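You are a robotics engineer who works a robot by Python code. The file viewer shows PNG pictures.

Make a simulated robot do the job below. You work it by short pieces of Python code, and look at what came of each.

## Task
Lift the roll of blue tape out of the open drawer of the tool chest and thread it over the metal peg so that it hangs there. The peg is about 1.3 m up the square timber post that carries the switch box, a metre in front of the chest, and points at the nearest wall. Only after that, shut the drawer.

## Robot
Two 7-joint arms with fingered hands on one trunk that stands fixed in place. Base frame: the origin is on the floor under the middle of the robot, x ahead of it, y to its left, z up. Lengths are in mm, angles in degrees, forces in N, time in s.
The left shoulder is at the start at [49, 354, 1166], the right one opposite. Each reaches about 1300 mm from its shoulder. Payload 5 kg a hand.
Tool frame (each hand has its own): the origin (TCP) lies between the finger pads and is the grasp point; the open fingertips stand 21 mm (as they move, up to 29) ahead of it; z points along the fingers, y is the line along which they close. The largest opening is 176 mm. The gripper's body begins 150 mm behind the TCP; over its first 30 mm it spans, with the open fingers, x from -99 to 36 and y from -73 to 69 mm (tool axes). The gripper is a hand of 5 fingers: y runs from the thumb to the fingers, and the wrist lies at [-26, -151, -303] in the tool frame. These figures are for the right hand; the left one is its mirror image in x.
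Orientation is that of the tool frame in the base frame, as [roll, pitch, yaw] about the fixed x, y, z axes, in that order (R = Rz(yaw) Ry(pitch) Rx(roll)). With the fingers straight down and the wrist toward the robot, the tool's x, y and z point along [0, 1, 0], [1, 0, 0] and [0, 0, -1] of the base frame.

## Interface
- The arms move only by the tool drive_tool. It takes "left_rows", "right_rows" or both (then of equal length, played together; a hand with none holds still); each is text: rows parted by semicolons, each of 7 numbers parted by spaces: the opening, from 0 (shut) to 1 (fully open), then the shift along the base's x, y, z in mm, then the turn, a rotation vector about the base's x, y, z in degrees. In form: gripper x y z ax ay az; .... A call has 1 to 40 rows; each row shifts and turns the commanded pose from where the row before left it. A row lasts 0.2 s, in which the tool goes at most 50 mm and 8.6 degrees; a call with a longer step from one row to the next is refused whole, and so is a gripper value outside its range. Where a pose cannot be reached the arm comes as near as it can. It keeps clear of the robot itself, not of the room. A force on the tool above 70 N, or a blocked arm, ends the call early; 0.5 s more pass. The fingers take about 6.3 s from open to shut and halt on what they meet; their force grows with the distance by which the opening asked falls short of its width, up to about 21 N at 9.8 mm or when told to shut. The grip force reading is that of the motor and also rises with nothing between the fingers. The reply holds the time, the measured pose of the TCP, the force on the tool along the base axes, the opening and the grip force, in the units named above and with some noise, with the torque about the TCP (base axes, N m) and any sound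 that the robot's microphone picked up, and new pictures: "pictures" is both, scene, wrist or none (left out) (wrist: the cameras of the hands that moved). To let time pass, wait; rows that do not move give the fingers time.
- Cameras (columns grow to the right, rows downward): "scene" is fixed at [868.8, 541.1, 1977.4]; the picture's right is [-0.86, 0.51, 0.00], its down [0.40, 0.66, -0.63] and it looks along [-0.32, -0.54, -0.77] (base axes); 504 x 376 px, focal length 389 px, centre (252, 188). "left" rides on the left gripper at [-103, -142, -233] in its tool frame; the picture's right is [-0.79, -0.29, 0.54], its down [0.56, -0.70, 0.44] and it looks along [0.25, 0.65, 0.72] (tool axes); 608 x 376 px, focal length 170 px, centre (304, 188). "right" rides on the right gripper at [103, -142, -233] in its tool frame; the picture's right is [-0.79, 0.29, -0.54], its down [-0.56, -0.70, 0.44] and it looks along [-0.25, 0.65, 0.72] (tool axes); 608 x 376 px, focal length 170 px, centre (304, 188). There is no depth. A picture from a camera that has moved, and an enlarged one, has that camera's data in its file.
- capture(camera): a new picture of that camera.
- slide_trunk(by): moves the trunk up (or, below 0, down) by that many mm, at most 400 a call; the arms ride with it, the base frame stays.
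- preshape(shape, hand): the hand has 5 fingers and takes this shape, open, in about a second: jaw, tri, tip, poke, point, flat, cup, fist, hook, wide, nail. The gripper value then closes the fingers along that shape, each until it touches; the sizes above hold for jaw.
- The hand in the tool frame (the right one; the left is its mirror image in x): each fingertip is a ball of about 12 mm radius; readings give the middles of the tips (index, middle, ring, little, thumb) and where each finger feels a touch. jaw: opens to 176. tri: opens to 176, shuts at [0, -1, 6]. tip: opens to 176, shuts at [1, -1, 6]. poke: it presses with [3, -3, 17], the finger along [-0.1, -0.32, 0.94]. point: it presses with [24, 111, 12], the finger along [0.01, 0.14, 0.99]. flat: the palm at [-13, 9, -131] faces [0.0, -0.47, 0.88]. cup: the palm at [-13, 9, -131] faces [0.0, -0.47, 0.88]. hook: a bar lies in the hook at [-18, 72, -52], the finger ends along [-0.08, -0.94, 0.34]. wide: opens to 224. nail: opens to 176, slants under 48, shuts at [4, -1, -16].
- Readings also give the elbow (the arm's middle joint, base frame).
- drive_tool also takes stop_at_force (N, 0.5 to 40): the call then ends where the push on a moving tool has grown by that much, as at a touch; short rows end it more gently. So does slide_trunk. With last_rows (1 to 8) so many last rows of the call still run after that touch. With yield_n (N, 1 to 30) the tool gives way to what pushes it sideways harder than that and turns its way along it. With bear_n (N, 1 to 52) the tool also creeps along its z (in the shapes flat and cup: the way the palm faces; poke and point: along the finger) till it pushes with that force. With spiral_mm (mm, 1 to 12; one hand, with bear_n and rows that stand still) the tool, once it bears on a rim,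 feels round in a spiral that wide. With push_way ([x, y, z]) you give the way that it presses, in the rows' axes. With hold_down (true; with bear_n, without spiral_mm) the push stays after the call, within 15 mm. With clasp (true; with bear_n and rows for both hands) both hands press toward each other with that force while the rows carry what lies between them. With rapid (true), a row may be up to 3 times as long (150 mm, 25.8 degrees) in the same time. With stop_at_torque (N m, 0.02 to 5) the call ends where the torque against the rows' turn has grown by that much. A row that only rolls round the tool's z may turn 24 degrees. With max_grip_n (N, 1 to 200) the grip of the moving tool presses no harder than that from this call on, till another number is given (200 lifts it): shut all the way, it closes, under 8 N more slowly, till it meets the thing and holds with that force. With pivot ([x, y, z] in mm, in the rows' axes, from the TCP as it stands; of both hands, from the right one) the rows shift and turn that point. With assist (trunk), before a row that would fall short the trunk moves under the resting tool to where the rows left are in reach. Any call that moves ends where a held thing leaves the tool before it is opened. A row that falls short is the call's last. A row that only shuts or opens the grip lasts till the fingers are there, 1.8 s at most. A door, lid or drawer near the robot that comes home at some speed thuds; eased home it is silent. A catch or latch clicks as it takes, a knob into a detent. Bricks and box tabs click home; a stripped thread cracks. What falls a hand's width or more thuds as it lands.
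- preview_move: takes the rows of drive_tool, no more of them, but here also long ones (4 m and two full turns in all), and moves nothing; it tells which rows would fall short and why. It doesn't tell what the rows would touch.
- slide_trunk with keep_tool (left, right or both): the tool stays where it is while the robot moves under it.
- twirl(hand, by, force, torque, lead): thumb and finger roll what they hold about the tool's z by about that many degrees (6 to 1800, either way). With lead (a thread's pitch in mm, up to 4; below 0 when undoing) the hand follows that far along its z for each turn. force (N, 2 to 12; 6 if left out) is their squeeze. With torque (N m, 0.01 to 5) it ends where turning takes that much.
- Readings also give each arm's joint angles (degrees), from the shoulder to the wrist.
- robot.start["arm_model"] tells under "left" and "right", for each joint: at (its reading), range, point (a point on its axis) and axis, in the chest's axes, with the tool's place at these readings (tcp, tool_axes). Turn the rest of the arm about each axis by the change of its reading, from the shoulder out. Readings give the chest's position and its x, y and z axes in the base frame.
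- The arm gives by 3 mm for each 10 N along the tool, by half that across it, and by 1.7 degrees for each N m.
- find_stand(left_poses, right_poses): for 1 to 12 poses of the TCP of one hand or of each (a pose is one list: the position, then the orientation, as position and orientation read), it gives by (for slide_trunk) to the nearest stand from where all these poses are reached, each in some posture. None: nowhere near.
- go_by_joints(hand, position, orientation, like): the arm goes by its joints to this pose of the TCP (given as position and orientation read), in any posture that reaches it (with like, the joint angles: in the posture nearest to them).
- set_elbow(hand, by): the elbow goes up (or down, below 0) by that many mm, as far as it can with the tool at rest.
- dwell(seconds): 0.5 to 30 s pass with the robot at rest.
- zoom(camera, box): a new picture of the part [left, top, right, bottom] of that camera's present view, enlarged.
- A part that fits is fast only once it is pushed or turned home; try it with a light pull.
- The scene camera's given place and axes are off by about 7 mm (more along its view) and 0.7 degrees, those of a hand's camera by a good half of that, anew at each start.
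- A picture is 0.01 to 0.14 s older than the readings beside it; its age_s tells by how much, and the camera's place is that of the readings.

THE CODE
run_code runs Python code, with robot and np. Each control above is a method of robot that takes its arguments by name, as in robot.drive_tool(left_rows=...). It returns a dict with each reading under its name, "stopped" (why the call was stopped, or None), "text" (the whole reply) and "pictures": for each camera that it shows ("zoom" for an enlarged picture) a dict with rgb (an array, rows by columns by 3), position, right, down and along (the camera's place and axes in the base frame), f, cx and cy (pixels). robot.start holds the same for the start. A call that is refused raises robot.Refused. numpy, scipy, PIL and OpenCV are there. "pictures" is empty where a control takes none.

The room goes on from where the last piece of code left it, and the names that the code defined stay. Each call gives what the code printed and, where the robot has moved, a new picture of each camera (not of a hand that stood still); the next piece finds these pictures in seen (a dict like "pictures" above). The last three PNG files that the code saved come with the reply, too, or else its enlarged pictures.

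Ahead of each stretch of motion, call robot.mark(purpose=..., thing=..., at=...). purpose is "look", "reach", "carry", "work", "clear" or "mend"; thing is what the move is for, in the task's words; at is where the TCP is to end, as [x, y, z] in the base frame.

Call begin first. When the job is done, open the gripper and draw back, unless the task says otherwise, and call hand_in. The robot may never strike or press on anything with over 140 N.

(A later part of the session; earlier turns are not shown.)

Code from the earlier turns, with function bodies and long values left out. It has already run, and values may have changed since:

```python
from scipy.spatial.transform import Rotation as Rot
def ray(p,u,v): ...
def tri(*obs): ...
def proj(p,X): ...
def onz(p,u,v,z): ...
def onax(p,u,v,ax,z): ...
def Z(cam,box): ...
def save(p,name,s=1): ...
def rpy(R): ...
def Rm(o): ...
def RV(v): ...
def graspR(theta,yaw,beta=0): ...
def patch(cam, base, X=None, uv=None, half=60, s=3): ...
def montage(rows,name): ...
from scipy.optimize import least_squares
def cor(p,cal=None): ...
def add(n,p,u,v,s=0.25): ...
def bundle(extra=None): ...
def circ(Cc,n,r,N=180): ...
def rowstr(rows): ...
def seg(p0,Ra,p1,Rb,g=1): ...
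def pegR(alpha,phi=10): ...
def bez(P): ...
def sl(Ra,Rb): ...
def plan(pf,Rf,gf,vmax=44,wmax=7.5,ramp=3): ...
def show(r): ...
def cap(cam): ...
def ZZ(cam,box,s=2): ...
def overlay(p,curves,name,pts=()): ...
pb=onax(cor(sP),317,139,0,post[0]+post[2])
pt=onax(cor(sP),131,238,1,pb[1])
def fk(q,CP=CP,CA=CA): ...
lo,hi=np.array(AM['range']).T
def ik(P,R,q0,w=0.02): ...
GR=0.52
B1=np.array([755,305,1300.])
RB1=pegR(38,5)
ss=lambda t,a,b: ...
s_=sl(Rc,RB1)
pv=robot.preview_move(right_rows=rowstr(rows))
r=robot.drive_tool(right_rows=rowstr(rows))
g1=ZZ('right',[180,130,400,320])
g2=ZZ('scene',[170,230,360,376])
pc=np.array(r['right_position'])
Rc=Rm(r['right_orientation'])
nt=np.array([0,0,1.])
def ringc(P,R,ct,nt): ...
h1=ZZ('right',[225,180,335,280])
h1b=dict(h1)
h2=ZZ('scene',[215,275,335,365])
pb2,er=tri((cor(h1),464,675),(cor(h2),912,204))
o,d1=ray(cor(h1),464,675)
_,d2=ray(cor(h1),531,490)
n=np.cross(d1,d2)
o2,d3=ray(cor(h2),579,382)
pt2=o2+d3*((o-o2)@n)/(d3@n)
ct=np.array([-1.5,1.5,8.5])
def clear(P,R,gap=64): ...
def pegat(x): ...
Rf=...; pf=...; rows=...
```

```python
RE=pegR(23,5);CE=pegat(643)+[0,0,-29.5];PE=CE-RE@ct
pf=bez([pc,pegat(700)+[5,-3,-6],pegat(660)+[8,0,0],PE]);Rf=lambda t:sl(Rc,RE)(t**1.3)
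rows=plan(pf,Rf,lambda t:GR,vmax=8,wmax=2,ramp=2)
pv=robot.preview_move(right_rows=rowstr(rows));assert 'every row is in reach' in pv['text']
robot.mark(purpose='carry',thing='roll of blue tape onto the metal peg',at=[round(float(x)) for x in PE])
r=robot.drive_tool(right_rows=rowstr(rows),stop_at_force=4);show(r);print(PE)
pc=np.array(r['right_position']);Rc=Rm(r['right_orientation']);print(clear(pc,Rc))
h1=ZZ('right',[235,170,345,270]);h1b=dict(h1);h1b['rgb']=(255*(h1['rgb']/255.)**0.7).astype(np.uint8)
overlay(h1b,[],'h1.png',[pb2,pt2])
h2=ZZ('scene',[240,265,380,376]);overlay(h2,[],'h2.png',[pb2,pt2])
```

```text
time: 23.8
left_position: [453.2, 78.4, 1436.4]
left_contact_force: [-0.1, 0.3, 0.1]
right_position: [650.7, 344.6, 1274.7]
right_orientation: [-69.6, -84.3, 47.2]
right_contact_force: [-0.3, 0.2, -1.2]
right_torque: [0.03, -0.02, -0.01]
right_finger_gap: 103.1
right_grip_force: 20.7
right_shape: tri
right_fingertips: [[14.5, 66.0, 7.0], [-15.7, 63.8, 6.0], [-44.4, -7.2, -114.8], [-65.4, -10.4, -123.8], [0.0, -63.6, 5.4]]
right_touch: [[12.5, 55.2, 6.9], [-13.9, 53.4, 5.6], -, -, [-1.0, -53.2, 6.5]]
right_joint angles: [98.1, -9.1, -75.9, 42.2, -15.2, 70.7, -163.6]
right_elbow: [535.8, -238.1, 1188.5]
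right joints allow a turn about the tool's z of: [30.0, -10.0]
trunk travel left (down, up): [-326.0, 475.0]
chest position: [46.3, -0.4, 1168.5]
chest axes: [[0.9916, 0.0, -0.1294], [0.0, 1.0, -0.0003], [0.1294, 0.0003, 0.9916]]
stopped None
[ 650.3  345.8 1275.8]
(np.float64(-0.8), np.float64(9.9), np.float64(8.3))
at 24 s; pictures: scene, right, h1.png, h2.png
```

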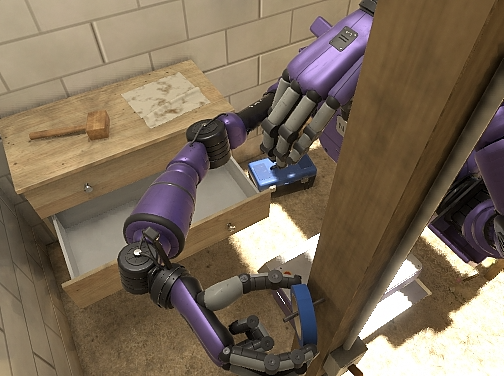

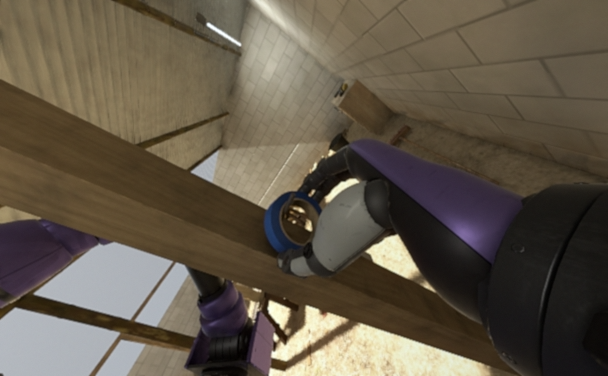

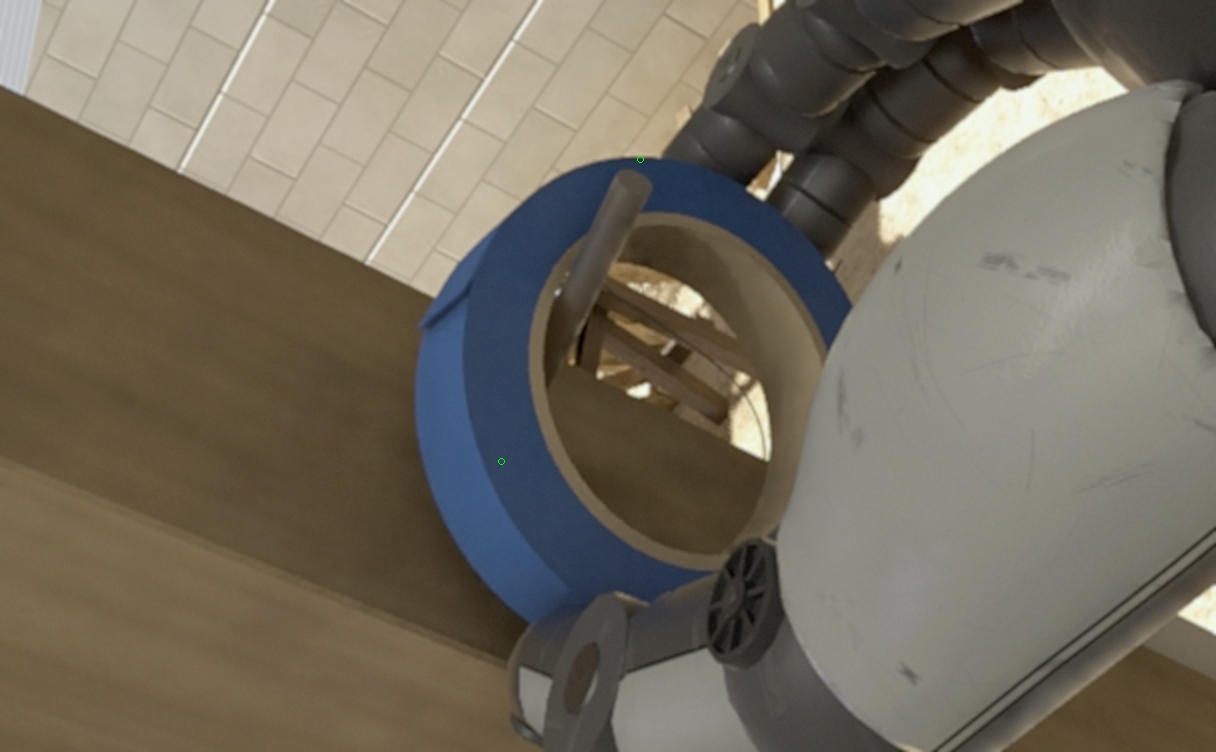

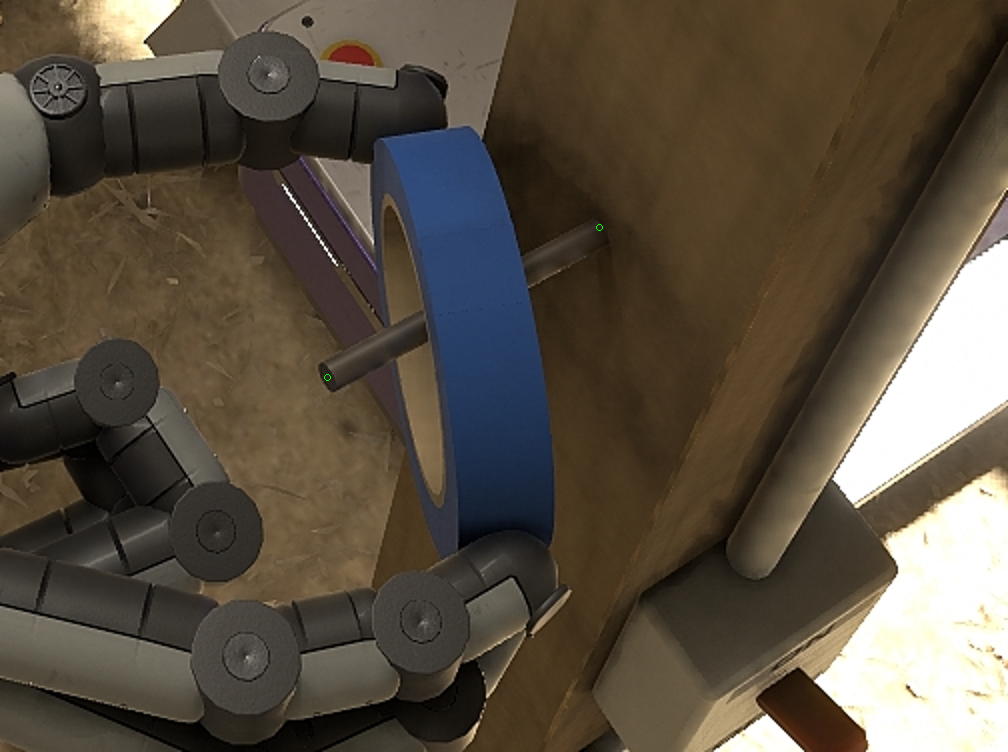

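```python
robot.mark(purpose='clear',thing='roll of blue tape',at=[651,345,1273])
r=robot.drive_tool(right_rows=rowstr([[GR,0,0,-1.5,0,0,0],[0.85,0,0,0,0,0,0]]));show(r)
pc=np.array(r['right_position']);Rc=Rm(r['right_orientation'])
h1=ZZ('right',[235,170,345,270]);h1b=dict(h1);h1b['rgb']=(255*(h1['rgb']/255.)**0.7).astype(np.uint8)
overlay(h1b,[],'h1.png',[pb2,pt2])
h2=ZZ('scene',[240,265,380,376]);overlay(h2,[],'h2.png',[pb2,pt2])
```

```text
time: 25.6
left_position: [452.8, 78.1, 1436.6]
left_contact_force: [0.3, -0.3, -0.6]
right_position: [650.0, 346.6, 1274.1]
right_orientation: [-69.5, -84.4, 47.1]
right_contact_force: [0.2, -0.8, 0.3]
right_torque: [0.03, -0.02, 0.01]
right_finger_gap: 150.8
right_grip_force: 0.1
right_shape: tri
right_fingertips: [[15.3, 86.7, 7.1], [-15.7, 87.4, 7.3], [-42.5, -13.0, -98.3], [-63.8, -13.4, -107.8], [0.4, -88.6, 6.0]]
right_joint angles: [98.0, -9.3, -75.9, 41.8, -15.3, 70.9, -163.8]
right_elbow: [536.8, -237.6, 1188.7]
right joints allow a turn about the tool's z of: [30.0, -10.0]
trunk travel left (down, up): [-326.0, 475.0]
chest position: [46.1, -0.6, 1168.6]
chest axes: [[0.9916, 0.0, -0.1292], [0.0, 1.0, -0.0001], [0.1292, 0.0001, 0.9916]]
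stopped None
at 26 s; pictures: scene, right, h1.png, h2.png
```

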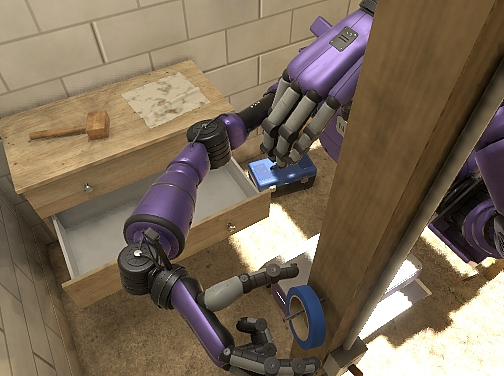

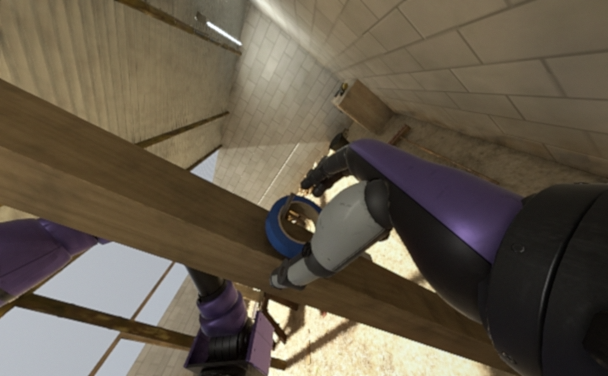

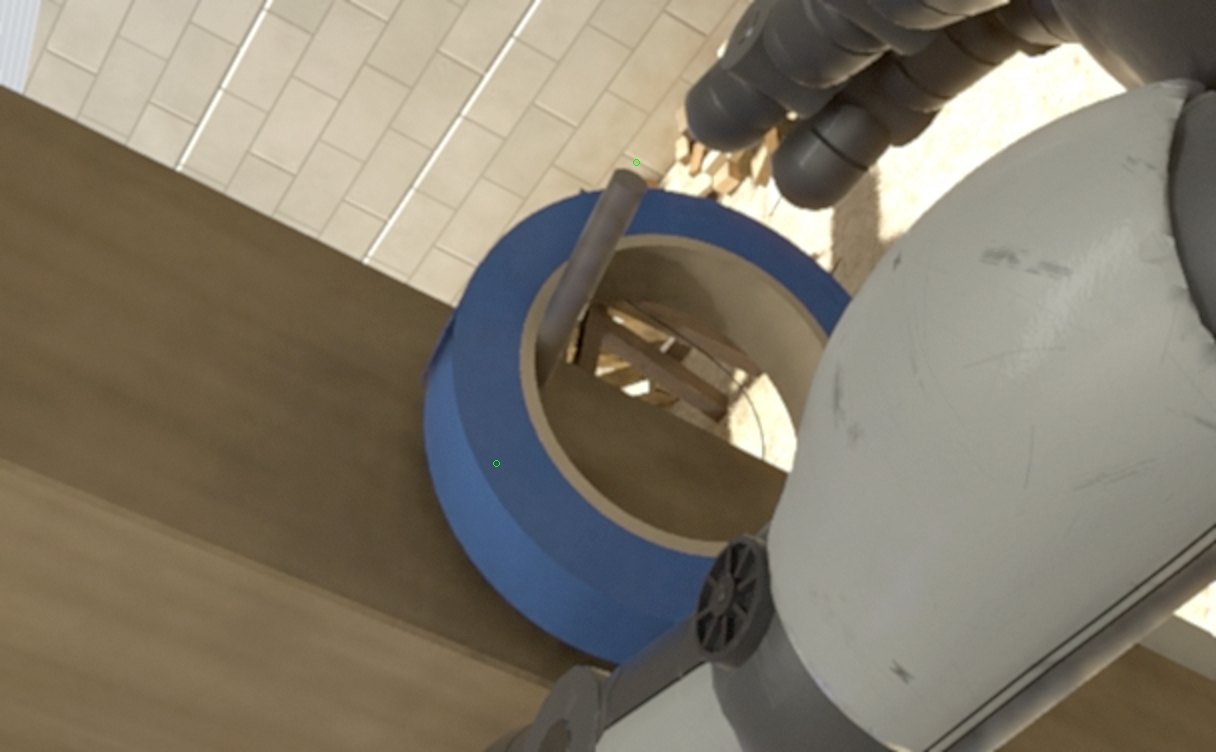

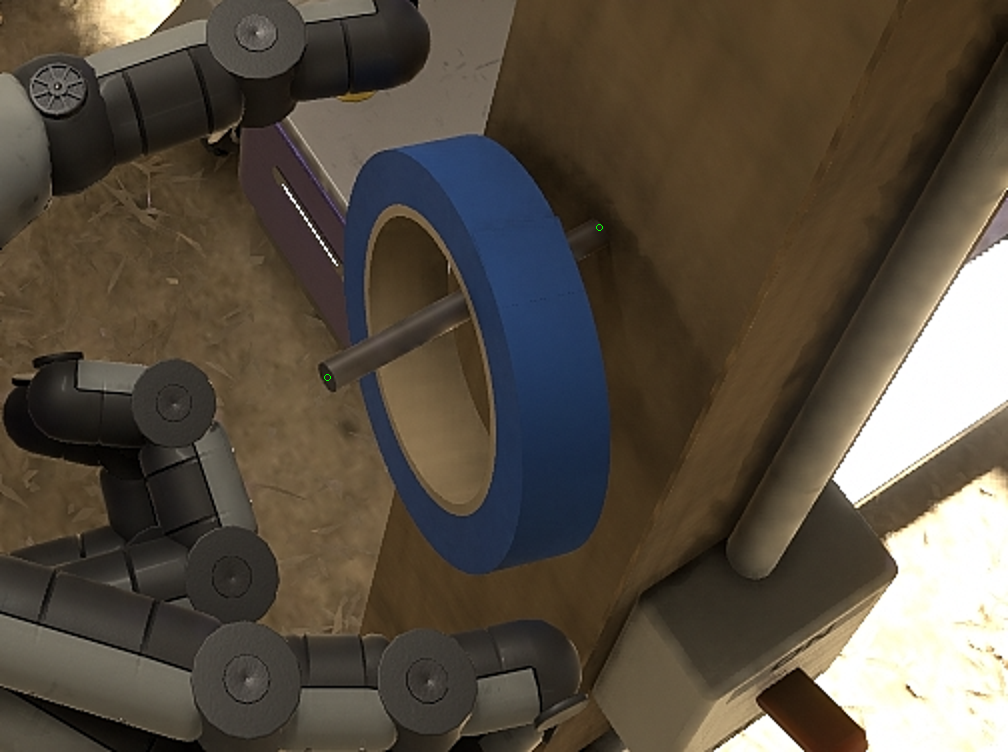

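```python
RD=graspR(60,18);D0=np.array([715,-270,630.])
Rmid=pegR(40,5)
print(Rot.from_matrix(RD@Rmid.T).as_rotvec(degrees=True))
v1=Rot.from_matrix(Rmid@Rc.T).as_rotvec(degrees=True);v2=Rot.from_matrix(RD@Rmid.T).as_rotvec(degrees=True)
pf=bez([pc,pc+[200,-90,-10],[850,130,1130],[760,-80,720],[715,-130,630],D0])
def Rf(t):
    x=min(t/0.16,1);return RV(v2*ss(t,0.1,0.97))@RV(v1*(1-(1-x)**2))@Rc
gf=lambda t:0.85*(1-np.clip((t-0.14)/0.8,0,1))
rows=plan(pf,Rf,gf,vmax=38,wmax=7,ramp=5)
print(len(rows));pv=robot.preview_move(right_rows=rowstr(rows));print(pv['text'])
qq=np.array(r['right_joint angles']);Lt=np.array([[553,66,1430],[553,96,1430],[553,125,1436],[551,152,1468],[352,77,1431]])
for t in (0,.02,.05,.08,.12,.16,.2,.3,.4,.5,.6,.7,.8,.9,1):
    P,R=pf(t),Rf(t);qq,er=ik(P,R,qq);J=fk(qq)[2]
    arm=J[3]+np.linspace(0,1,10)[:,None]*(J[5]-J[3])
    print(t,P,'idx',P+R@[15,87,7],'th',P+R@[0,-88,6],'cam',P+R@[103,-142,-233],np.round(qq),round(er,1),round(np.linalg.norm(arm[:,None]-Lt,axis=2).min()))
cm=[seg(pf(a_),Rf(a_),pf(b_),Rf(b_),0) for a_,b_ in zip(np.linspace(0,1,21)[:-1],np.linspace(0,1,21)[1:])]
print(robot.preview_move(right_rows=rowstr(cm+[[0,0,-50,0,0,0,0]]*8))['text'])
```

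```text
[-125.1  -87.5   -2.3]
33
every row is in reach
right fingertips at the last pose, as now bent (base frame): [[797.0, -243.0, 613.0], [802.0, -257.0, 639.0], [684.0, -215.0, 715.0], [683.0, -217.0, 738.0], [632.0, -304.0, 626.0]]
0 [ 650.   346.6 1274.1] idx [ 677.4  430.5 1281.3] th [ 611.2  267.8 1282.3] cam [ 818.3  134.1 1381.6] [  98.  -12.  -76.   35.  -15.   75. -165.] 0.0 288
0.02 [ 669.2  337.5 1272.6] idx [ 702.6  419.2 1279.6] th [ 625.   261.6 1281.1] cam [ 822.7  113.5 1379.2] [  97.   -8.  -76.   40.  -15.   69. -164.] 0.0 305
0.05 [ 695.1  323.1 1268.3] idx [ 735.7  401.6 1275. ] th [ 644.4  251.5 1277.3] cam [ 829.    86.5 1374. ] [  96.   -4.  -76.   46.  -16.   63. -163.] 0.0 327
0.08 [ 717.8  308.1 1261.5] idx [ 763.5  383.6 1267.9] th [ 662.4  240.1 1270.9] cam [ 836.    63.  1366.5] [  96.   -1.  -77.   49.  -16.   60. -162.] 0.0 345
0.12 [ 743.1  286.8 1248.3] idx [ 793.1  359.7 1254.3] th [ 684.   222.1 1258.1] cam [ 847.6   35.8 1354. ] [  95.    2.  -77.   51.  -17.   57. -162.] 0.0 369
0.16 [ 763.4  264.2 1230.4] idx [ 814.7  336.2 1235.3] th [ 702.8  200.9 1240.8] cam [ 861.1   14.1 1344.3] [  95.    3.  -78.   49.  -18.   59. -163.] 0.0 390
0.2 [ 778.9  240.3 1207.8] idx [ 830.2  312.5 1210.9] th [ 718.   177.6 1219.2] cam [ 872.1   -3.8 1337.5] [  95.    4.  -79.   47.  -19.   62. -164.] 0.0 406
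0.3 [ 800.3  175.9 1132.9] idx [ 852.   247.7 1128.2] th [ 737.1  116.3 1148.1] cam [ 868.6  -34.2 1323.4] [  99.    8.  -86.   48.  -26.   66. -166.] 0.0 432
0.4 [ 802.   107.2 1038. ] idx [ 856.1  175.7 1023. ] th [ 734.7   53.3 1056.7] cam [ 821.   -34.  1292.4] [ 104.   15.  -95.   59.  -38.   62. -165.] 0.0 430
0.5 [790.3  37.8 933.6] idx [849.9  98.7 909.5] th [717.9  -8.8 952.8] cam [ 739.8   -4.7 1217.7] [ 113.   18. -109.   76.  -57.   53. -155.] 0.0 382
0.6 [771.4 -29.1 831.6] idx [838.3  21.4 803.2] th [694.  -68.5 847.2] cam [ 648.8   32.1 1089.1] [ 121.   14. -124.   92.  -85.   48. -131.] 0.0 337
0.7 [750.4 -91.6 743.5] idx [824.5 -51.4 716.4] th [ 669.8 -126.1  752.7] cam [573.8  48.8 928.3] [ 121.    4. -133.  101. -111.   59. -106.] 0.0 348
0.8 [ 732.  -149.7  678.3] idx [ 811.2 -116.9  656.1] th [ 650.  -182.1  680.8] cam [527.7  32.5 779. ] [ 115.   -7. -142.  103. -122.   74.  -93.] 0.0 355
0.9 [ 719.4 -206.7  640.9] idx [ 801.2 -177.7  623.3] th [ 637.3 -238.8  638.9] cam [506.9 -11.3 682.1] [ 107.   -8. -147.  103. -129.   88.  -90.] 0.0 386
1 [ 715. -270.  630.] idx [ 797.3 -241.7  613.5] th [ 632.9 -302.1  627. ] cam [501.7 -73.  657.3] [ 103.   -1. -147.  106. -138.   94.  -91.] 0.0 457
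right hand would fall short: row 25, 26, 27, 28 (row 25: joint 3, 5 at its end (1 is at the shoulder); short by 27.0 mm and 1.0 degrees; another posture of the arm reaches the last pose; with assist the robot looks for a place from which the rows are in reach)
right fingertips at the last pose, as now bent (base frame): [[797.0, -643.0, 613.0], [802.0, -657.0, 639.0], [684.0, -615.0, 715.0], [683.0, -617.0, 739.0], [632.0, -704.0, 626.0]]
at 26 s; pictures: scene
```

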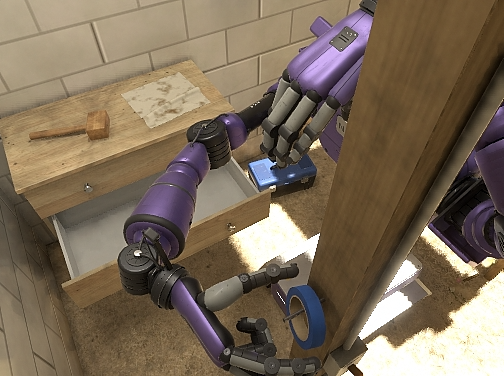

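```python
def pushR(pitch,yaw,roll): return graspR(90-pitch,yaw)@RV([0,0,roll])
HP=[([-45,25,-60],15),([-70,25,-72],15),([-90,0,-130],12),([14,55,-55],16),([-15,70,-55],16),([-15,35,-15],14),([0,-38,-35],18),([103,-142,-233],25)]
TP=[([12,12,7],12),([-14,12,7],12),([0,-14,5],13)]
res=[]
qs=np.array([98.1,43.5,-103.0,83.7,-125.0,64.9,-102.9])
for xx in (715,800):
 for pitch in (25,35,45):
  for yaw in (10,20,30):
   for roll in (15,30,45,60):
    R=pushR(pitch,yaw,roll);u=R.T@[0,-1,0]
    m=max(np.dot(p,u)+rr for p,rr in TP)-max(np.dot(p,u)+rr for p,rr in HP)
    qa,e1=ik(np.array([xx,-270,640.]),R,qs);qb,e2=ik(np.array([xx,-645,640.]),R,qa)
    mg=min(np.minimum(qa-lo,hi-qa).min(),np.minimum(qb-lo,hi-qb).min())
    res.append((round(mg),xx,pitch,yaw,roll,round(m),np.round(u,2).tolist(),np.round(qa),np.round(qb),fk(qb)[2][3]))
res.sort(key=lambda x:-x[0])
for x in res[:30]: print(*x)
```

```text
0 715 25 10 15 19 [-0.45, -0.06, 0.89] [  91.    1. -136.   94. -141.  115.  -90.] [  97.   36. -147.  106. -164.  101.  -93.] [ 462.4 -634.2 1140.2]
0 715 25 10 30 16 [-0.45, 0.06, 0.89] [  93.   -9. -147.   88. -128.  115.  -70.] [  93.   34. -147.  103. -164.  110.  -78.] [ 473.2 -612.9 1110.9]
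0 715 25 10 45 13 [-0.42, 0.17, 0.89] [  93.  -10. -147.   84. -122.  115.  -59.] [  90.   31. -147.   98. -161.  115.  -64.] [ 480.8 -594.5 1090. ]
0 715 25 10 60 11 [-0.36, 0.27, 0.89] [  93.  -11. -147.   80. -115.  115.  -46.] [  90.   28. -147.   92. -152.  115.  -50.] [ 493.6 -568.5 1086.3]
0 715 25 20 15 21 [-0.47, -0.23, 0.85] [  90.    6. -136.  102. -155.  115.  -94.] [  99.   37. -147.  108. -164.   97.  -96.] [ 460.6 -637.9 1153.3]
0 715 25 20 30 18 [-0.51, -0.1, 0.85] [  94.   -5. -147.   97. -138.  115.  -70.] [  95.   34. -147.  104. -164.  107.  -80.] [ 474.7 -612.6 1121.3]
0 715 25 20 45 15 [-0.52, 0.04, 0.85] [  94.   -7. -147.   92. -131.  115.  -58.] [  91.   31. -147.  100. -164.  115.  -64.] [ 479.4 -597.2 1091.1]
0 715 25 20 60 12 [-0.49, 0.17, 0.85] [  94.   -9. -147.   87. -123.  115.  -45.] [  90.   32. -147.   98. -164.  115.  -52.] [ 474.5 -603.7 1084.8]
0 715 25 30 15 17 [-0.48, -0.39, 0.78] [  91.    9. -140.  108. -164.  112.  -95.] [ 102.   38. -147.  110. -164.   92. -102.] [ 453.2 -648.7 1172. ]
0 715 25 30 30 20 [-0.57, -0.25, 0.78] [  93.   -0. -147.  104. -152.  115.  -73.] [  97.   34. -147.  106. -164.  104.  -83.] [ 474.2 -615.6 1135.7]
0 715 25 30 45 17 [-0.61, -0.09, 0.78] [  94.   -3. -147.   99. -143.  115.  -60.] [  92.   31. -147.  102. -164.  113.  -66.] [ 481.7 -595.9 1100.6]
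0 715 25 30 60 13 [-0.62, 0.07, 0.78] [  94.   -5. -147.   94. -134.  115.  -46.] [  90.   32. -147.   99. -164.  115.  -52.] [ 478.2 -598.4 1087.8]
0 715 35 10 15 16 [-0.59, -0.02, 0.81] [  90.    9. -129.  100. -147.  113.  -90.] [ 102.   42. -147.  111. -164.   92.  -91.] [ 433.7 -673.6 1172.6]
0 715 35 10 30 12 [-0.58, 0.13, 0.81] [  93.    1. -137.   95. -136.  115.  -71.] [  98.   39. -147.  108. -164.  102.  -76.] [ 451.3 -650.6 1147. ]
0 715 35 10 45 9 [-0.52, 0.28, 0.81] [  94.   -8. -145.   88. -122.  115.  -53.] [  95.   34. -147.  104. -159.  109.  -60.] [ 470.6 -620.  1125.9]
0 715 35 10 60 6 [-0.43, 0.4, 0.81] [  94.  -11. -147.   82. -113.  115.  -41.] [  93.   30. -147.   98. -150.  114.  -45.] [ 489.1 -584.7 1109.6]
0 715 35 20 15 19 [-0.61, -0.19, 0.77] [  91.   13. -131.  107. -156.  110.  -93.] [ 104.   44. -147.  112. -164.   87.  -97.] [ 425.3 -683.  1187. ]
0 715 35 20 30 15 [-0.64, -0.03, 0.77] [  92.    5. -137.  102. -148.  115.  -74.] [ 100.   39. -147.  109. -164.   98.  -80.] [ 449.9 -653.1 1159. ]
0 715 35 20 45 11 [-0.62, 0.14, 0.77] [  95.   -5. -146.   96. -132.  115.  -52.] [  96.   36. -147.  106. -164.  107.  -64.] [ 461.8 -634.1 1130.3]
0 715 35 20 60 8 [-0.57, 0.3, 0.77] [  95.   -8. -147.   91. -122.  115.  -40.] [  92.   35. -147.  104. -164.  114.  -49.] [ 464.9 -625.  1105.8]
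0 715 35 30 15 15 [-0.61, -0.35, 0.71] [  93.   15. -135.  113. -164.  105.  -94.] [ 108.   47. -147.  113. -164.   78. -106.] [ 402.  -706.2 1206.4]
0 715 35 30 30 17 [-0.68, -0.18, 0.71] [  89.   12. -135.  109. -164.  114.  -82.] [ 102.   40. -147.  111. -164.   93.  -85.] [ 442.7 -662.5 1176.3]
0 715 35 30 45 13 [-0.7, -0.0, 0.71] [  95.   -1. -147.  103. -143.  115.  -54.] [  98.   37. -147.  108. -164.  104.  -67.] [ 461.5 -635.9 1142.9]
0 715 35 30 60 9 [-0.68, 0.18, 0.71] [  95.   -5. -147.   98. -133.  115.  -40.] [  94.   35. -147.  105. -164.  112.  -51.] [ 467.3 -623.1 1114.3]
0 715 45 10 15 12 [-0.72, 0.01, 0.7] [  91.   16. -125.  106. -147.  107.  -88.] [ 107.   49. -147.  113. -164.   82.  -91.] [ 394.3 -714.7 1196.8]
0 715 45 10 30 8 [-0.69, 0.2, 0.7] [  89.   12. -125.  101. -146.  115.  -75.] [ 103.   45. -147.  112. -164.   92.  -75.] [ 419.2 -690.2 1177. ]
0 715 45 10 45 4 [-0.62, 0.37, 0.7] [  94.    3. -134.   95. -130.  115.  -54.] [ 100.   39. -147.  108. -157.  100.  -59.] [ 449.6 -653.6 1163. ]
0 715 45 10 60 1 [-0.5, 0.52, 0.7] [  95.   -4. -140.   88. -117.  115.  -39.] [  99.   34. -147.  104. -148.  106.  -44.] [ 474.7 -616.1 1151. ]
0 715 45 20 15 11 [-0.73, -0.16, 0.66] [  92.   20. -126.  112. -156.  103.  -92.] [ 109.   51. -147.  114. -164.   74.  -99.] [ 374.7 -731.3 1209.2]
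0 715 45 20 30 7 [-0.75, 0.04, 0.66] [  88.   16. -125.  107. -156.  113.  -80.] [ 105.   46. -147.  113. -164.   87.  -81.] [ 411.4 -698.1 1190. ]
at 26 s; pictures: none, as the robot has not moved
```

```python
mid=(lo+hi)/2
def ikm(P,R,q0):
    def res(q):
        p,Rr,_=fk(q);m=np.minimum(q-lo,hi-q)
        return np.r_[p-P,5*Rot.from_matrix(Rr@R.T).as_rotvec(degrees=True),0.003*(q-q0),0.05*np.maximum(0,30-m)]
    s=least_squares(res,np.clip(q0,lo+.1,hi-.1),bounds=(lo,hi),max_nfev=40);return s.x,np.linalg.norm(s.fun[:6])
res=[]
for xx in (720,800,860):
 for pitch in (40,50,60):
  for yaw in (0,20,35):
   for roll in (-15,10,35):
    R=pushR(pitch,yaw,roll);u=R.T@[0,-1,0]
    m=max(np.dot(p,u)+rr for p,rr in TP)-max(np.dot(p,u)+rr for p,rr in HP)
    qa,e1=ikm(np.array([xx,-270,640.]),R,qs);qb,e2=ikm(np.array([xx,-645,640.]),R,qa)
    mg=min(np.minimum(qa-lo,hi-qa).min(),np.minimum(qb-lo,hi-qb).min())-e1-e2
    res.append((round(mg),xx,pitch,yaw,roll,round(m),np.round(u,2).tolist(),np.round(qa),np.round(qb),fk(qb)[2][3],fk(qb)[2][5]))
res.sort(key=lambda x:-x[0])
for x in res[:30]: print(*x)
```

```text
28 860 60 0 -15 -7 [-0.84, -0.22, 0.5] [  95.   25. -116.   90. -134.   70. -122.] [  97.   55. -118.   89. -135.   49. -144.] [ 361.7 -744.  1150.1] [ 721.3 -549.4  934.3]
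23 800 60 0 -15 -7 [-0.84, -0.22, 0.5] [  97.   27. -118.   99. -136.   74. -116.] [  96.   61. -118.   98. -140.   52. -140.] [ 319.4 -774.4 1149.3] [ 661.3 -549.4  934.3]
21 860 50 0 -15 9 [-0.74, -0.2, 0.64] [  94.   19. -118.   86. -135.   78. -124.] [  96.   51. -119.   90. -143.   58. -141.] [ 387.2 -721.8 1143. ] [ 721.3 -499.8  913.3]
18 720 60 0 -15 -7 [-0.84, -0.22, 0.5] [  97.   30. -119.  111. -139.   80. -109.] [  95.   69. -117.  110. -146.   56. -137.] [ 260.8 -806.6 1146.1] [ 581.3 -549.4  934.3]
17 800 50 0 -15 9 [-0.74, -0.2, 0.64] [  95.   21. -118.   95. -136.   82. -119.] [  96.   57. -119.   99. -147.   62. -138.] [ 350.3 -752.6 1143.6] [ 661.3 -499.8  913.3]
17 860 50 20 -15 7 [-0.61, -0.52, 0.6] [  97.   26. -120.   95. -143.   65. -133.] [  98.   58. -123.   94. -147.   41. -154.] [ 343.  -758.6 1156.3] [ 680.  -556.   913.3]
16 860 40 0 -15 18 [-0.62, -0.17, 0.77] [  92.   13. -119.   81. -136.   85. -128.] [  95.   46. -121.   89. -148.   66. -139.] [ 415.3 -693.1 1135.2] [ 721.3 -454.5  883.9]
15 860 60 0 10 -13 [-0.85, 0.15, 0.5] [  95.   18. -119.   87. -137.   84.  -95.] [  96.   51. -121.   91. -149.   64. -110.] [ 386.2 -722.7 1143.2] [ 707.  -493.4  902. ]
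15 860 60 0 35 -10 [-0.71, 0.5, 0.5] [  94.   10. -123.   78. -132.   96.  -73.] [  95.   44. -124.   88. -149.   80.  -84.] [ 429.2 -677.5 1135.4] [ 721.5 -437.5  869.7]
14 720 60 20 -15 1 [-0.7, -0.54, 0.47] [  96.   37. -119.  116. -148.   68. -124.] [  99.   74. -122.  110. -143.   39. -158.] [ 217.1 -825.  1155.1] [ 556.9 -602.6  934.3]
13 800 60 20 -15 1 [-0.7, -0.54, 0.47] [  97.   34. -119.  105. -143.   61. -130.] [ 102.   65. -126.   99. -137.   35. -159.] [ 287.7 -793.6 1169.4] [ 636.9 -602.6  934.3]
12 800 40 0 -15 18 [-0.62, -0.17, 0.77] [  94.   15. -121.   91. -136.   89. -121.] [  95.   51. -122.   99. -152.   71. -136.] [ 383.6 -724.5 1136.3] [ 661.3 -454.5  883.9]
12 800 50 20 -15 7 [-0.61, -0.52, 0.6] [  97.   28. -121.  104. -146.   71. -128.] [  97.   64. -121.  103. -152.   45. -152.] [ 297.  -788.  1148.9] [ 620.  -556.   913.3]
12 800 60 0 35 -10 [-0.71, 0.5, 0.5] [  96.   11. -126.   88. -129.   99.  -66.] [  95.   49. -124.   98. -152.   84.  -81.] [ 400.3 -708.8 1137.7] [ 661.5 -437.4  869.7]
12 860 50 0 35 1 [-0.63, 0.44, 0.64] [  91.    4. -125.   72. -135.  102.  -78.] [  94.   38. -128.   86. -152.   87.  -83.] [ 457.2 -639.9 1124.5] [ 721.5 -400.7  830.1]
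11 720 50 0 -15 9 [-0.74, -0.2, 0.64] [  96.   23. -121.  107. -137.   88. -111.] [  94.   64. -119.  111. -153.   67. -135.] [ 298.3 -786.8 1139.6] [ 581.3 -499.8  913.3]
11 800 60 0 10 -13 [-0.85, 0.15, 0.5] [  96.   20. -121.   96. -138.   88.  -89.] [  96.   57. -121.  101. -153.   68. -107.] [ 349.8 -752.9 1142.7] [ 647.  -493.4  902. ]
10 800 50 0 35 1 [-0.63, 0.44, 0.64] [  94.    5. -129.   82. -130.  105.  -70.] [  95.   42. -130.   95. -154.   92.  -79.] [ 436.7 -668.1 1132.9] [ 661.5 -400.7  830.1]
10 860 50 0 10 4 [-0.75, 0.13, 0.64] [  94.   12. -122.   82. -137.   90.  -98.] [  95.   46. -124.   91. -154.   72. -108.] [ 416.1 -692.4 1136.9] [ 707.  -450.2  871.7]
10 860 60 20 -15 1 [-0.7, -0.54, 0.47] [  97.   31. -118.   96. -139.   56. -135.] [ 104.   58. -129.   90. -130.   31. -162.] [ 338.9 -761.4 1179.8] [ 696.9 -602.6  934.3]
8 720 60 0 35 -10 [-0.71, 0.5, 0.5] [ 100.   10. -131.  100. -124.  102.  -55.] [  95.   55. -126.  109. -156.   90.  -77.] [ 362.  -743.1 1138.2] [ 581.5 -437.5  869.7]
8 860 40 0 10 12 [-0.63, 0.11, 0.77] [  92.    6. -126.   76. -138.   95. -102.] [  94.   41. -128.   88. -156.   80. -108.] [ 445.3 -656.5 1127.3] [ 707.1 -413.   834.3]
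8 860 40 0 35 6 [-0.53, 0.37, 0.77] [  87.   -1. -128.   64. -138.  107.  -83.] [  92.   32. -133.   82. -153.   93.  -82.] [ 482.8 -596.6 1110.4] [ 721.5 -371.4  784.8]
8 860 50 35 -15 -1 [-0.46, -0.72, 0.53] [  96.   32. -120.  100. -149.   55. -143.] [ 105.   60. -132.   94. -145.   25. -164.] [ 324.3 -771.4 1180.6] [ 663.  -605.6  913.3]
7 720 40 0 -15 18 [-0.62, -0.17, 0.77] [  96.   16. -124.  102. -135.   94. -113.] [  93.   58. -122.  110. -157.   76. -133.] [ 338.9 -760.1 1132.1] [ 581.3 -454.5  883.9]
7 720 50 0 35 1 [-0.63, 0.44, 0.64] [  97.    4. -134.   94. -123.  107.  -58.] [  96.   47. -132.  107. -156.   98.  -75.] [ 409.1 -699.9 1137.5] [ 581.5 -400.7  830.1]
7 800 50 0 10 4 [-0.75, 0.13, 0.64] [  95.   13. -125.   91. -136.   94.  -92.] [  95.   51. -124.  100. -157.   77. -106.] [ 385.1 -723.2 1137.3] [ 647.1 -450.2  871.7]
7 800 50 35 -15 -1 [-0.46, -0.72, 0.53] [  95.   35. -119.  108. -153.   61. -141.] [ 102.   67. -128.  102. -150.   30. -165.] [ 269.3 -803.1 1164.8] [ 603.  -605.6  913.3]
7 860 60 20 10 -12 [-0.86, -0.2, 0.47] [  96.   26. -122.   97. -148.   72. -103.] [  92.   60. -115.   96. -157.   47. -124.] [ 324.1 -770.  1129.2] [ 664.4 -554.9  902. ]
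7 860 60 35 10 -9 [-0.8, -0.44, 0.41] [  96.   32. -121.  101. -156.   61. -113.] [  80.   66.  -99.   95. -153.   34. -147.] [ 271.3 -796.  1093.9] [ 647.8 -608.6  902. ]
at 26 s; pictures: none, as the robot has not moved
```

```python
for xx,ori in ((780,(38,3,-20)),(750,(38,3,-20)),(720,(38,3,-20)),(780,(33,5,-20)),(750,(33,5,-25))):
    RD=pushR(*ori);D0=np.array([xx,-285,640.]);u=RD.T@[0,-1,0]
    v2=Rot.from_matrix(RD@Rmid.T).as_rotvec(degrees=True)
    if v2[0]>0: v2=v2*(1-360/np.linalg.norm(v2))
    pf=bez([pc,pc+[200,-90,-10],[880,110,1130],[830,-110,780],[xx,-180,650],D0])
    cm=[seg(pf(a_),Rf(a_),pf(b_),Rf(b_),0) for a_,b_ in zip(np.linspace(0,1,31)[:-1],np.linspace(0,1,31)[1:])]
    qa,e1=ikm(D0,RD,qs);qb,e2=ikm(D0+[0,-360,0],RD,qa)
    print(xx,ori,v2,np.round(u,2).tolist(),[round(np.dot(p,u)+rr) for p,rr in TP+HP],np.round(qa),np.round(qb))
    print(robot.preview_move(right_rows=rowstr(cm+[[0,0,-48,0,0,0,0]]*8))['text'].split('right fingertips')[0])
```

```text
780 (38, 3, -20) [-118.   -72.2   11.5] [-0.56, -0.26, 0.79] [8, 22, 21, -14, -9, -40, -49, -37, 2, 0, -179] [  94.   18. -121.   96. -138.   88. -127.] [  94.   54. -122.  102. -153.   70. -143.]
every row is in reach

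750 (38, 3, -20) [-118.   -72.2   11.5] [-0.56, -0.26, 0.79] [8, 22, 21, -14, -9, -40, -49, -37, 2, 0, -179] [  95.   18. -122.  100. -137.   90. -124.] [  94.   57. -121.  106. -155.   72. -142.]
every row is in reach

720 (38, 3, -20) [-118.   -72.2   11.5] [-0.56, -0.26, 0.79] [8, 22, 21, -14, -9, -40, -49, -37, 2, 0, -179] [  96.   19. -124.  104. -137.   92. -120.] [  93.   59. -121.  111. -157.   74. -141.]
every row is in reach

780 (33, 5, -20) [-121.1  -75.2   15.5] [-0.48, -0.27, 0.84] [9, 21, 21, -20, -18, -53, -51, -41, -1, -1, -181] [  94.   15. -123.   95. -139.   90. -128.] [  94.   52. -123.  102. -157.   73. -143.]
every row is in reach

750 (33, 5, -25) [-118.1  -75.7   21.1] [-0.45, -0.31, 0.84] [9, 21, 21, -22, -21, -56, -53, -45, -2, 0, -173] [  95.   17. -123.   99. -137.   90. -131.] [  95.   55. -124.  106. -155.   72. -147.]
every row is in reach
at 26 s; pictures: scene
```

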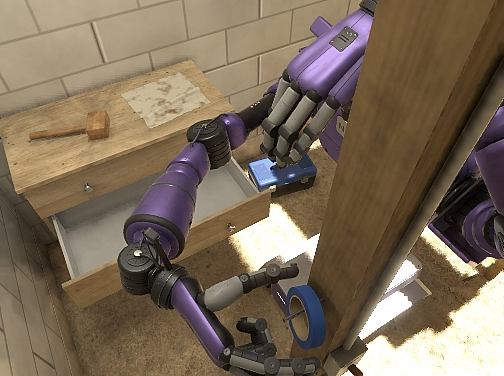

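```python
xx=750;RD=pushR(36,3,-23);D0=np.array([xx,-283,640.])
v2=Rot.from_matrix(RD@Rmid.T).as_rotvec(degrees=True);assert v2[0]<0
pf=bez([pc,pc+[200,-90,-10],[880,110,1130],[830,-110,780],[xx,-180,650],D0])
gf=lambda t:0.85*(1-np.clip((t-0.13)/0.8,0,1))
rows=plan(pf,Rf,gf,vmax=34,wmax=6.5,ramp=5);print(len(rows))
pv=robot.preview_move(right_rows=rowstr(rows));assert 'every row is in reach' in pv['text']
robot.mark(purpose='reach',thing='drawer',at=[750,-283,640])
r=robot.drive_tool(right_rows=rowstr(rows));show(r)
h1=ZZ('scene',[30,150,290,340]);save(h1,'h1.png')
h2=ZZ('scene',[240,265,380,376]);save(h2,'h2.png')
h3=ZZ('left',[350,110,550,260]);save(h3,'h3.png')
```

```text
35
time: 33.1
left_position: [452.8, 77.9, 1436.6]
left_contact_force: [0.3, -0.1, 0.1]
right_position: [749.6, -283.9, 638.7]
right_orientation: [-151.8, 48.2, 129.2]
right_contact_force: [-0.8, 0.2, -2.0]
right_torque: [-0.01, 0.02, -0.03]
right_finger_gap: 0.1
right_grip_force: 2.6
right_shape: tri
right_fingertips: [[15.1, 6.8, 7.0], [-16.1, 7.1, 4.9], [-43.0, -11.9, -102.8], [-62.6, -13.4, -114.0], [-0.1, -9.1, 3.7]]
right_joint angles: [100.2, 15.5, -128.2, 101.7, -133.1, 87.6, -122.2]
right_elbow: [538.9, -464.1, 1173.5]
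right joints allow a turn about the tool's z of: [80.0, -40.0]
trunk travel left (down, up): [-326.0, 475.0]
chest position: [45.6, 0.1, 1167.1]
chest axes: [[0.9915, 0.0001, -0.1299], [0.0, 1.0, 0.0001], [0.1299, -0.0001, 0.9915]]
stopped None
at 33 s; pictures: scene, right, h1.png, h2.png, h3.png
```

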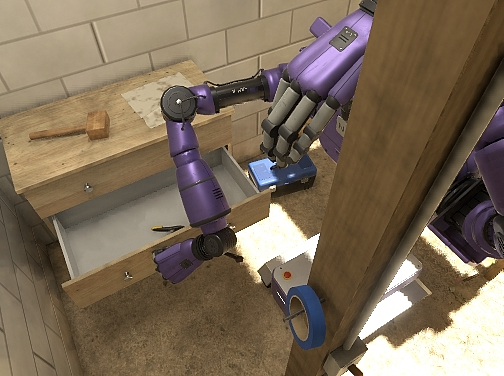

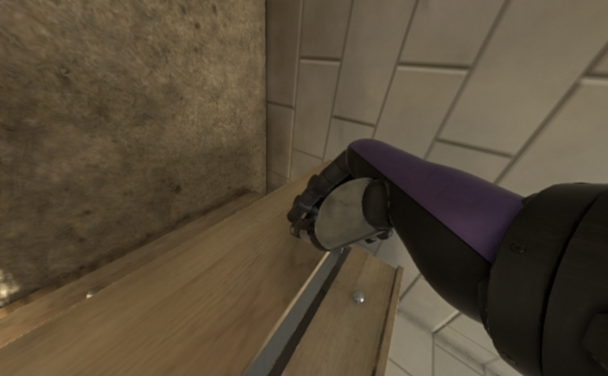

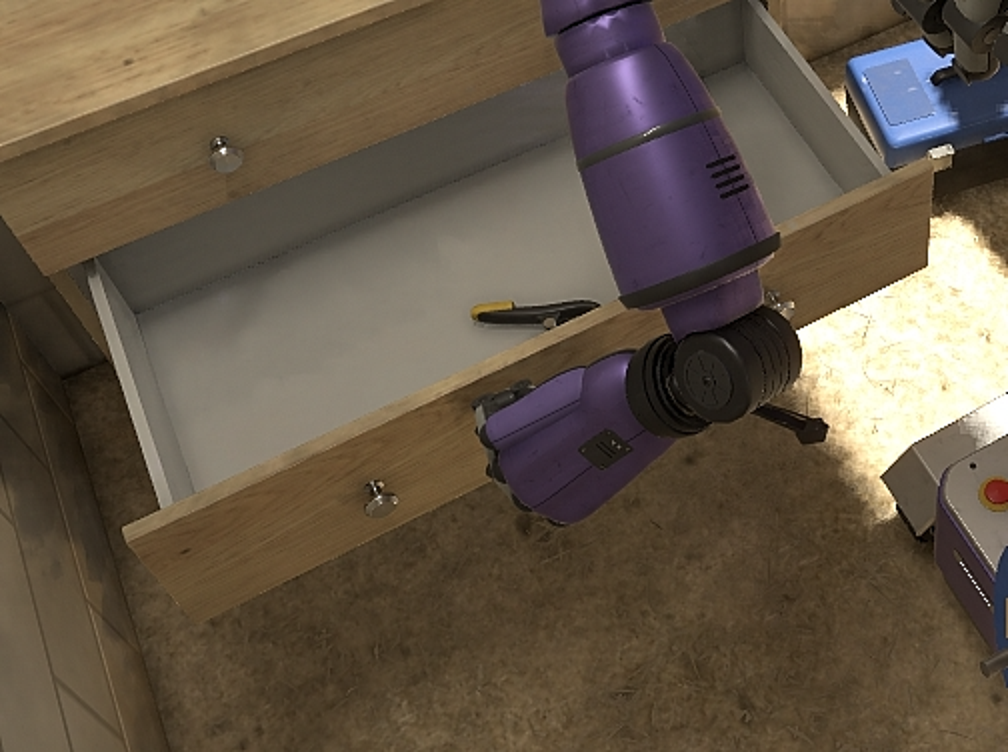

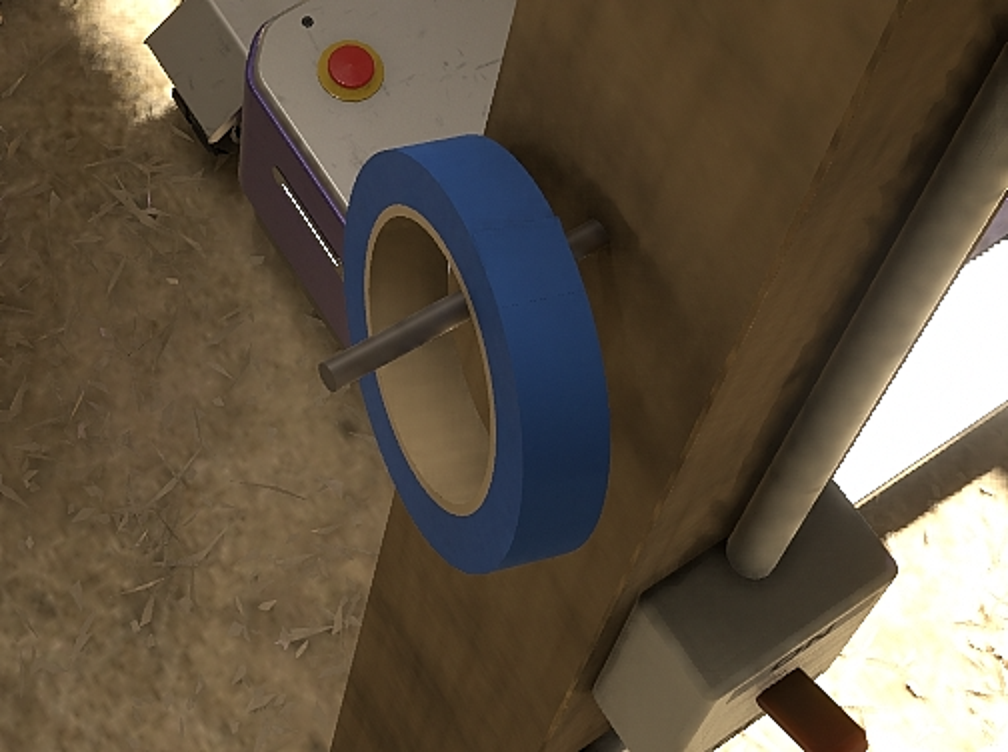

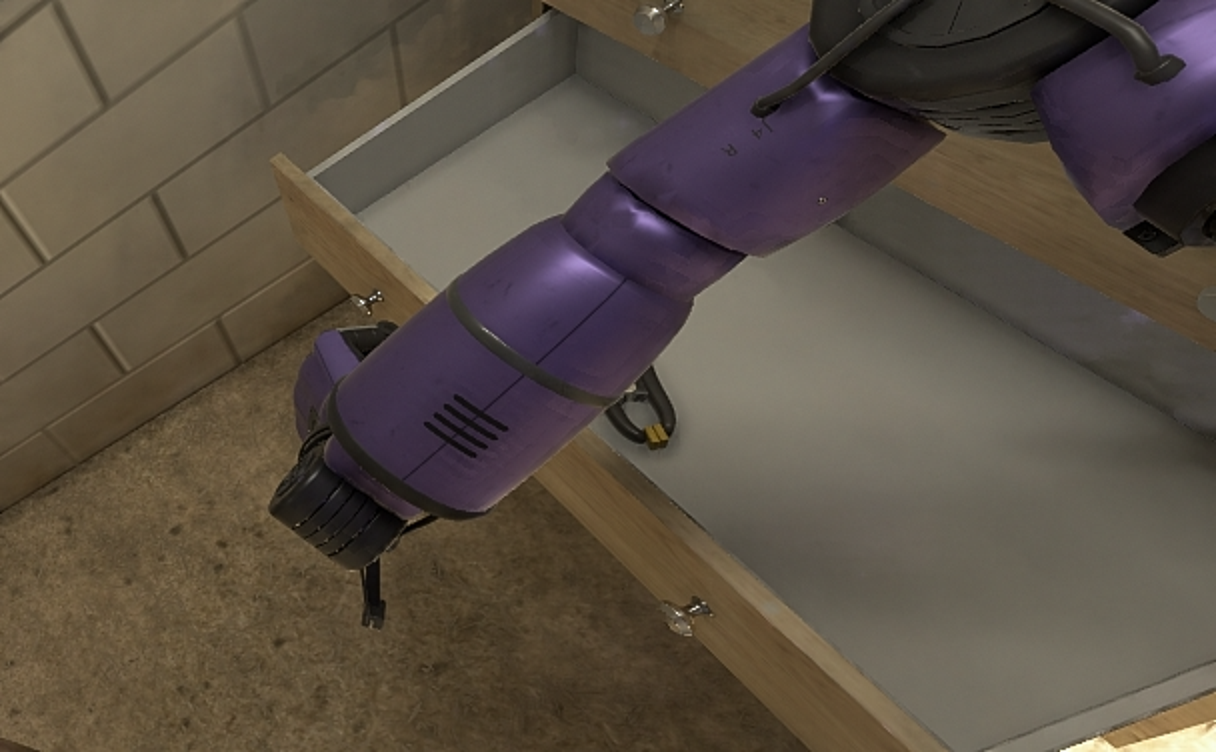

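```python
steps=[6,7,7,7,10,14,18]+[21]*10+[17,13,9,6]
print(sum(steps))
rows=[[0,-0.006*s,-s,0,0,0,0] for s in steps]
pv=robot.preview_move(right_rows=rowstr(rows+[[0,0,-50,0,0,0,0]]));print(pv['text']);assert 'every row is in reach' in pv['text']
robot.mark(purpose='work',thing='drawer',at=[748,-642,639])
r=robot.drive_tool(right_rows=rowstr(rows));show(r)
h1=ZZ('scene',[0,90,260,290]);save(h1,'h1.png')
h3=ZZ('left',[400,60,608,260]);save(h3,'h3.png')
```

```text
324
every row is in reach
right fingertips at the last pose, as now bent (base frame): [[749.0, -655.0, 622.0], [762.0, -670.0, 645.0], [751.0, -601.0, 736.0], [758.0, -603.0, 757.0], [740.0, -665.0, 640.0]]
time: 37.7
left_position: [452.9, 78.5, 1436.4]
left_contact_force: [0.7, 0.5, 0.0]
right_position: [749.1, -601.0, 640.2]
right_orientation: [-152.2, 48.0, 129.5]
right_contact_force: [-0.4, 13.6, -1.4]
right_torque: [-0.06, 0.04, 0.19]
right_finger_gap: 0.1
right_grip_force: 2.7
right_shape: tri
right_fingertips: [[15.4, 7.5, 7.7], [-14.7, 7.6, 5.7], [-43.0, -10.0, -107.2], [-63.6, -12.2, -115.9], [0.2, -11.1, 4.9]]
right_touch: [-, [-22.4, 4.4, 19.0], -, -, -]
right_joint angles: [100.1, 51.2, -129.6, 109.6, -152.7, 74.0, -138.4]
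right_elbow: [383.4, -726.8, 1166.9]
right joints allow a turn about the tool's z of: [100.0, -30.0]
trunk travel left (down, up): [-326.0, 475.0]
chest position: [45.7, -0.3, 1168.9]
chest axes: [[0.9917, 0.0, -0.1283], [-0.0001, 1.0, -0.0003], [0.1283, 0.0003, 0.9917]]
stopped None
at 38 s; pictures: scene, right, h1.png, h3.png
```

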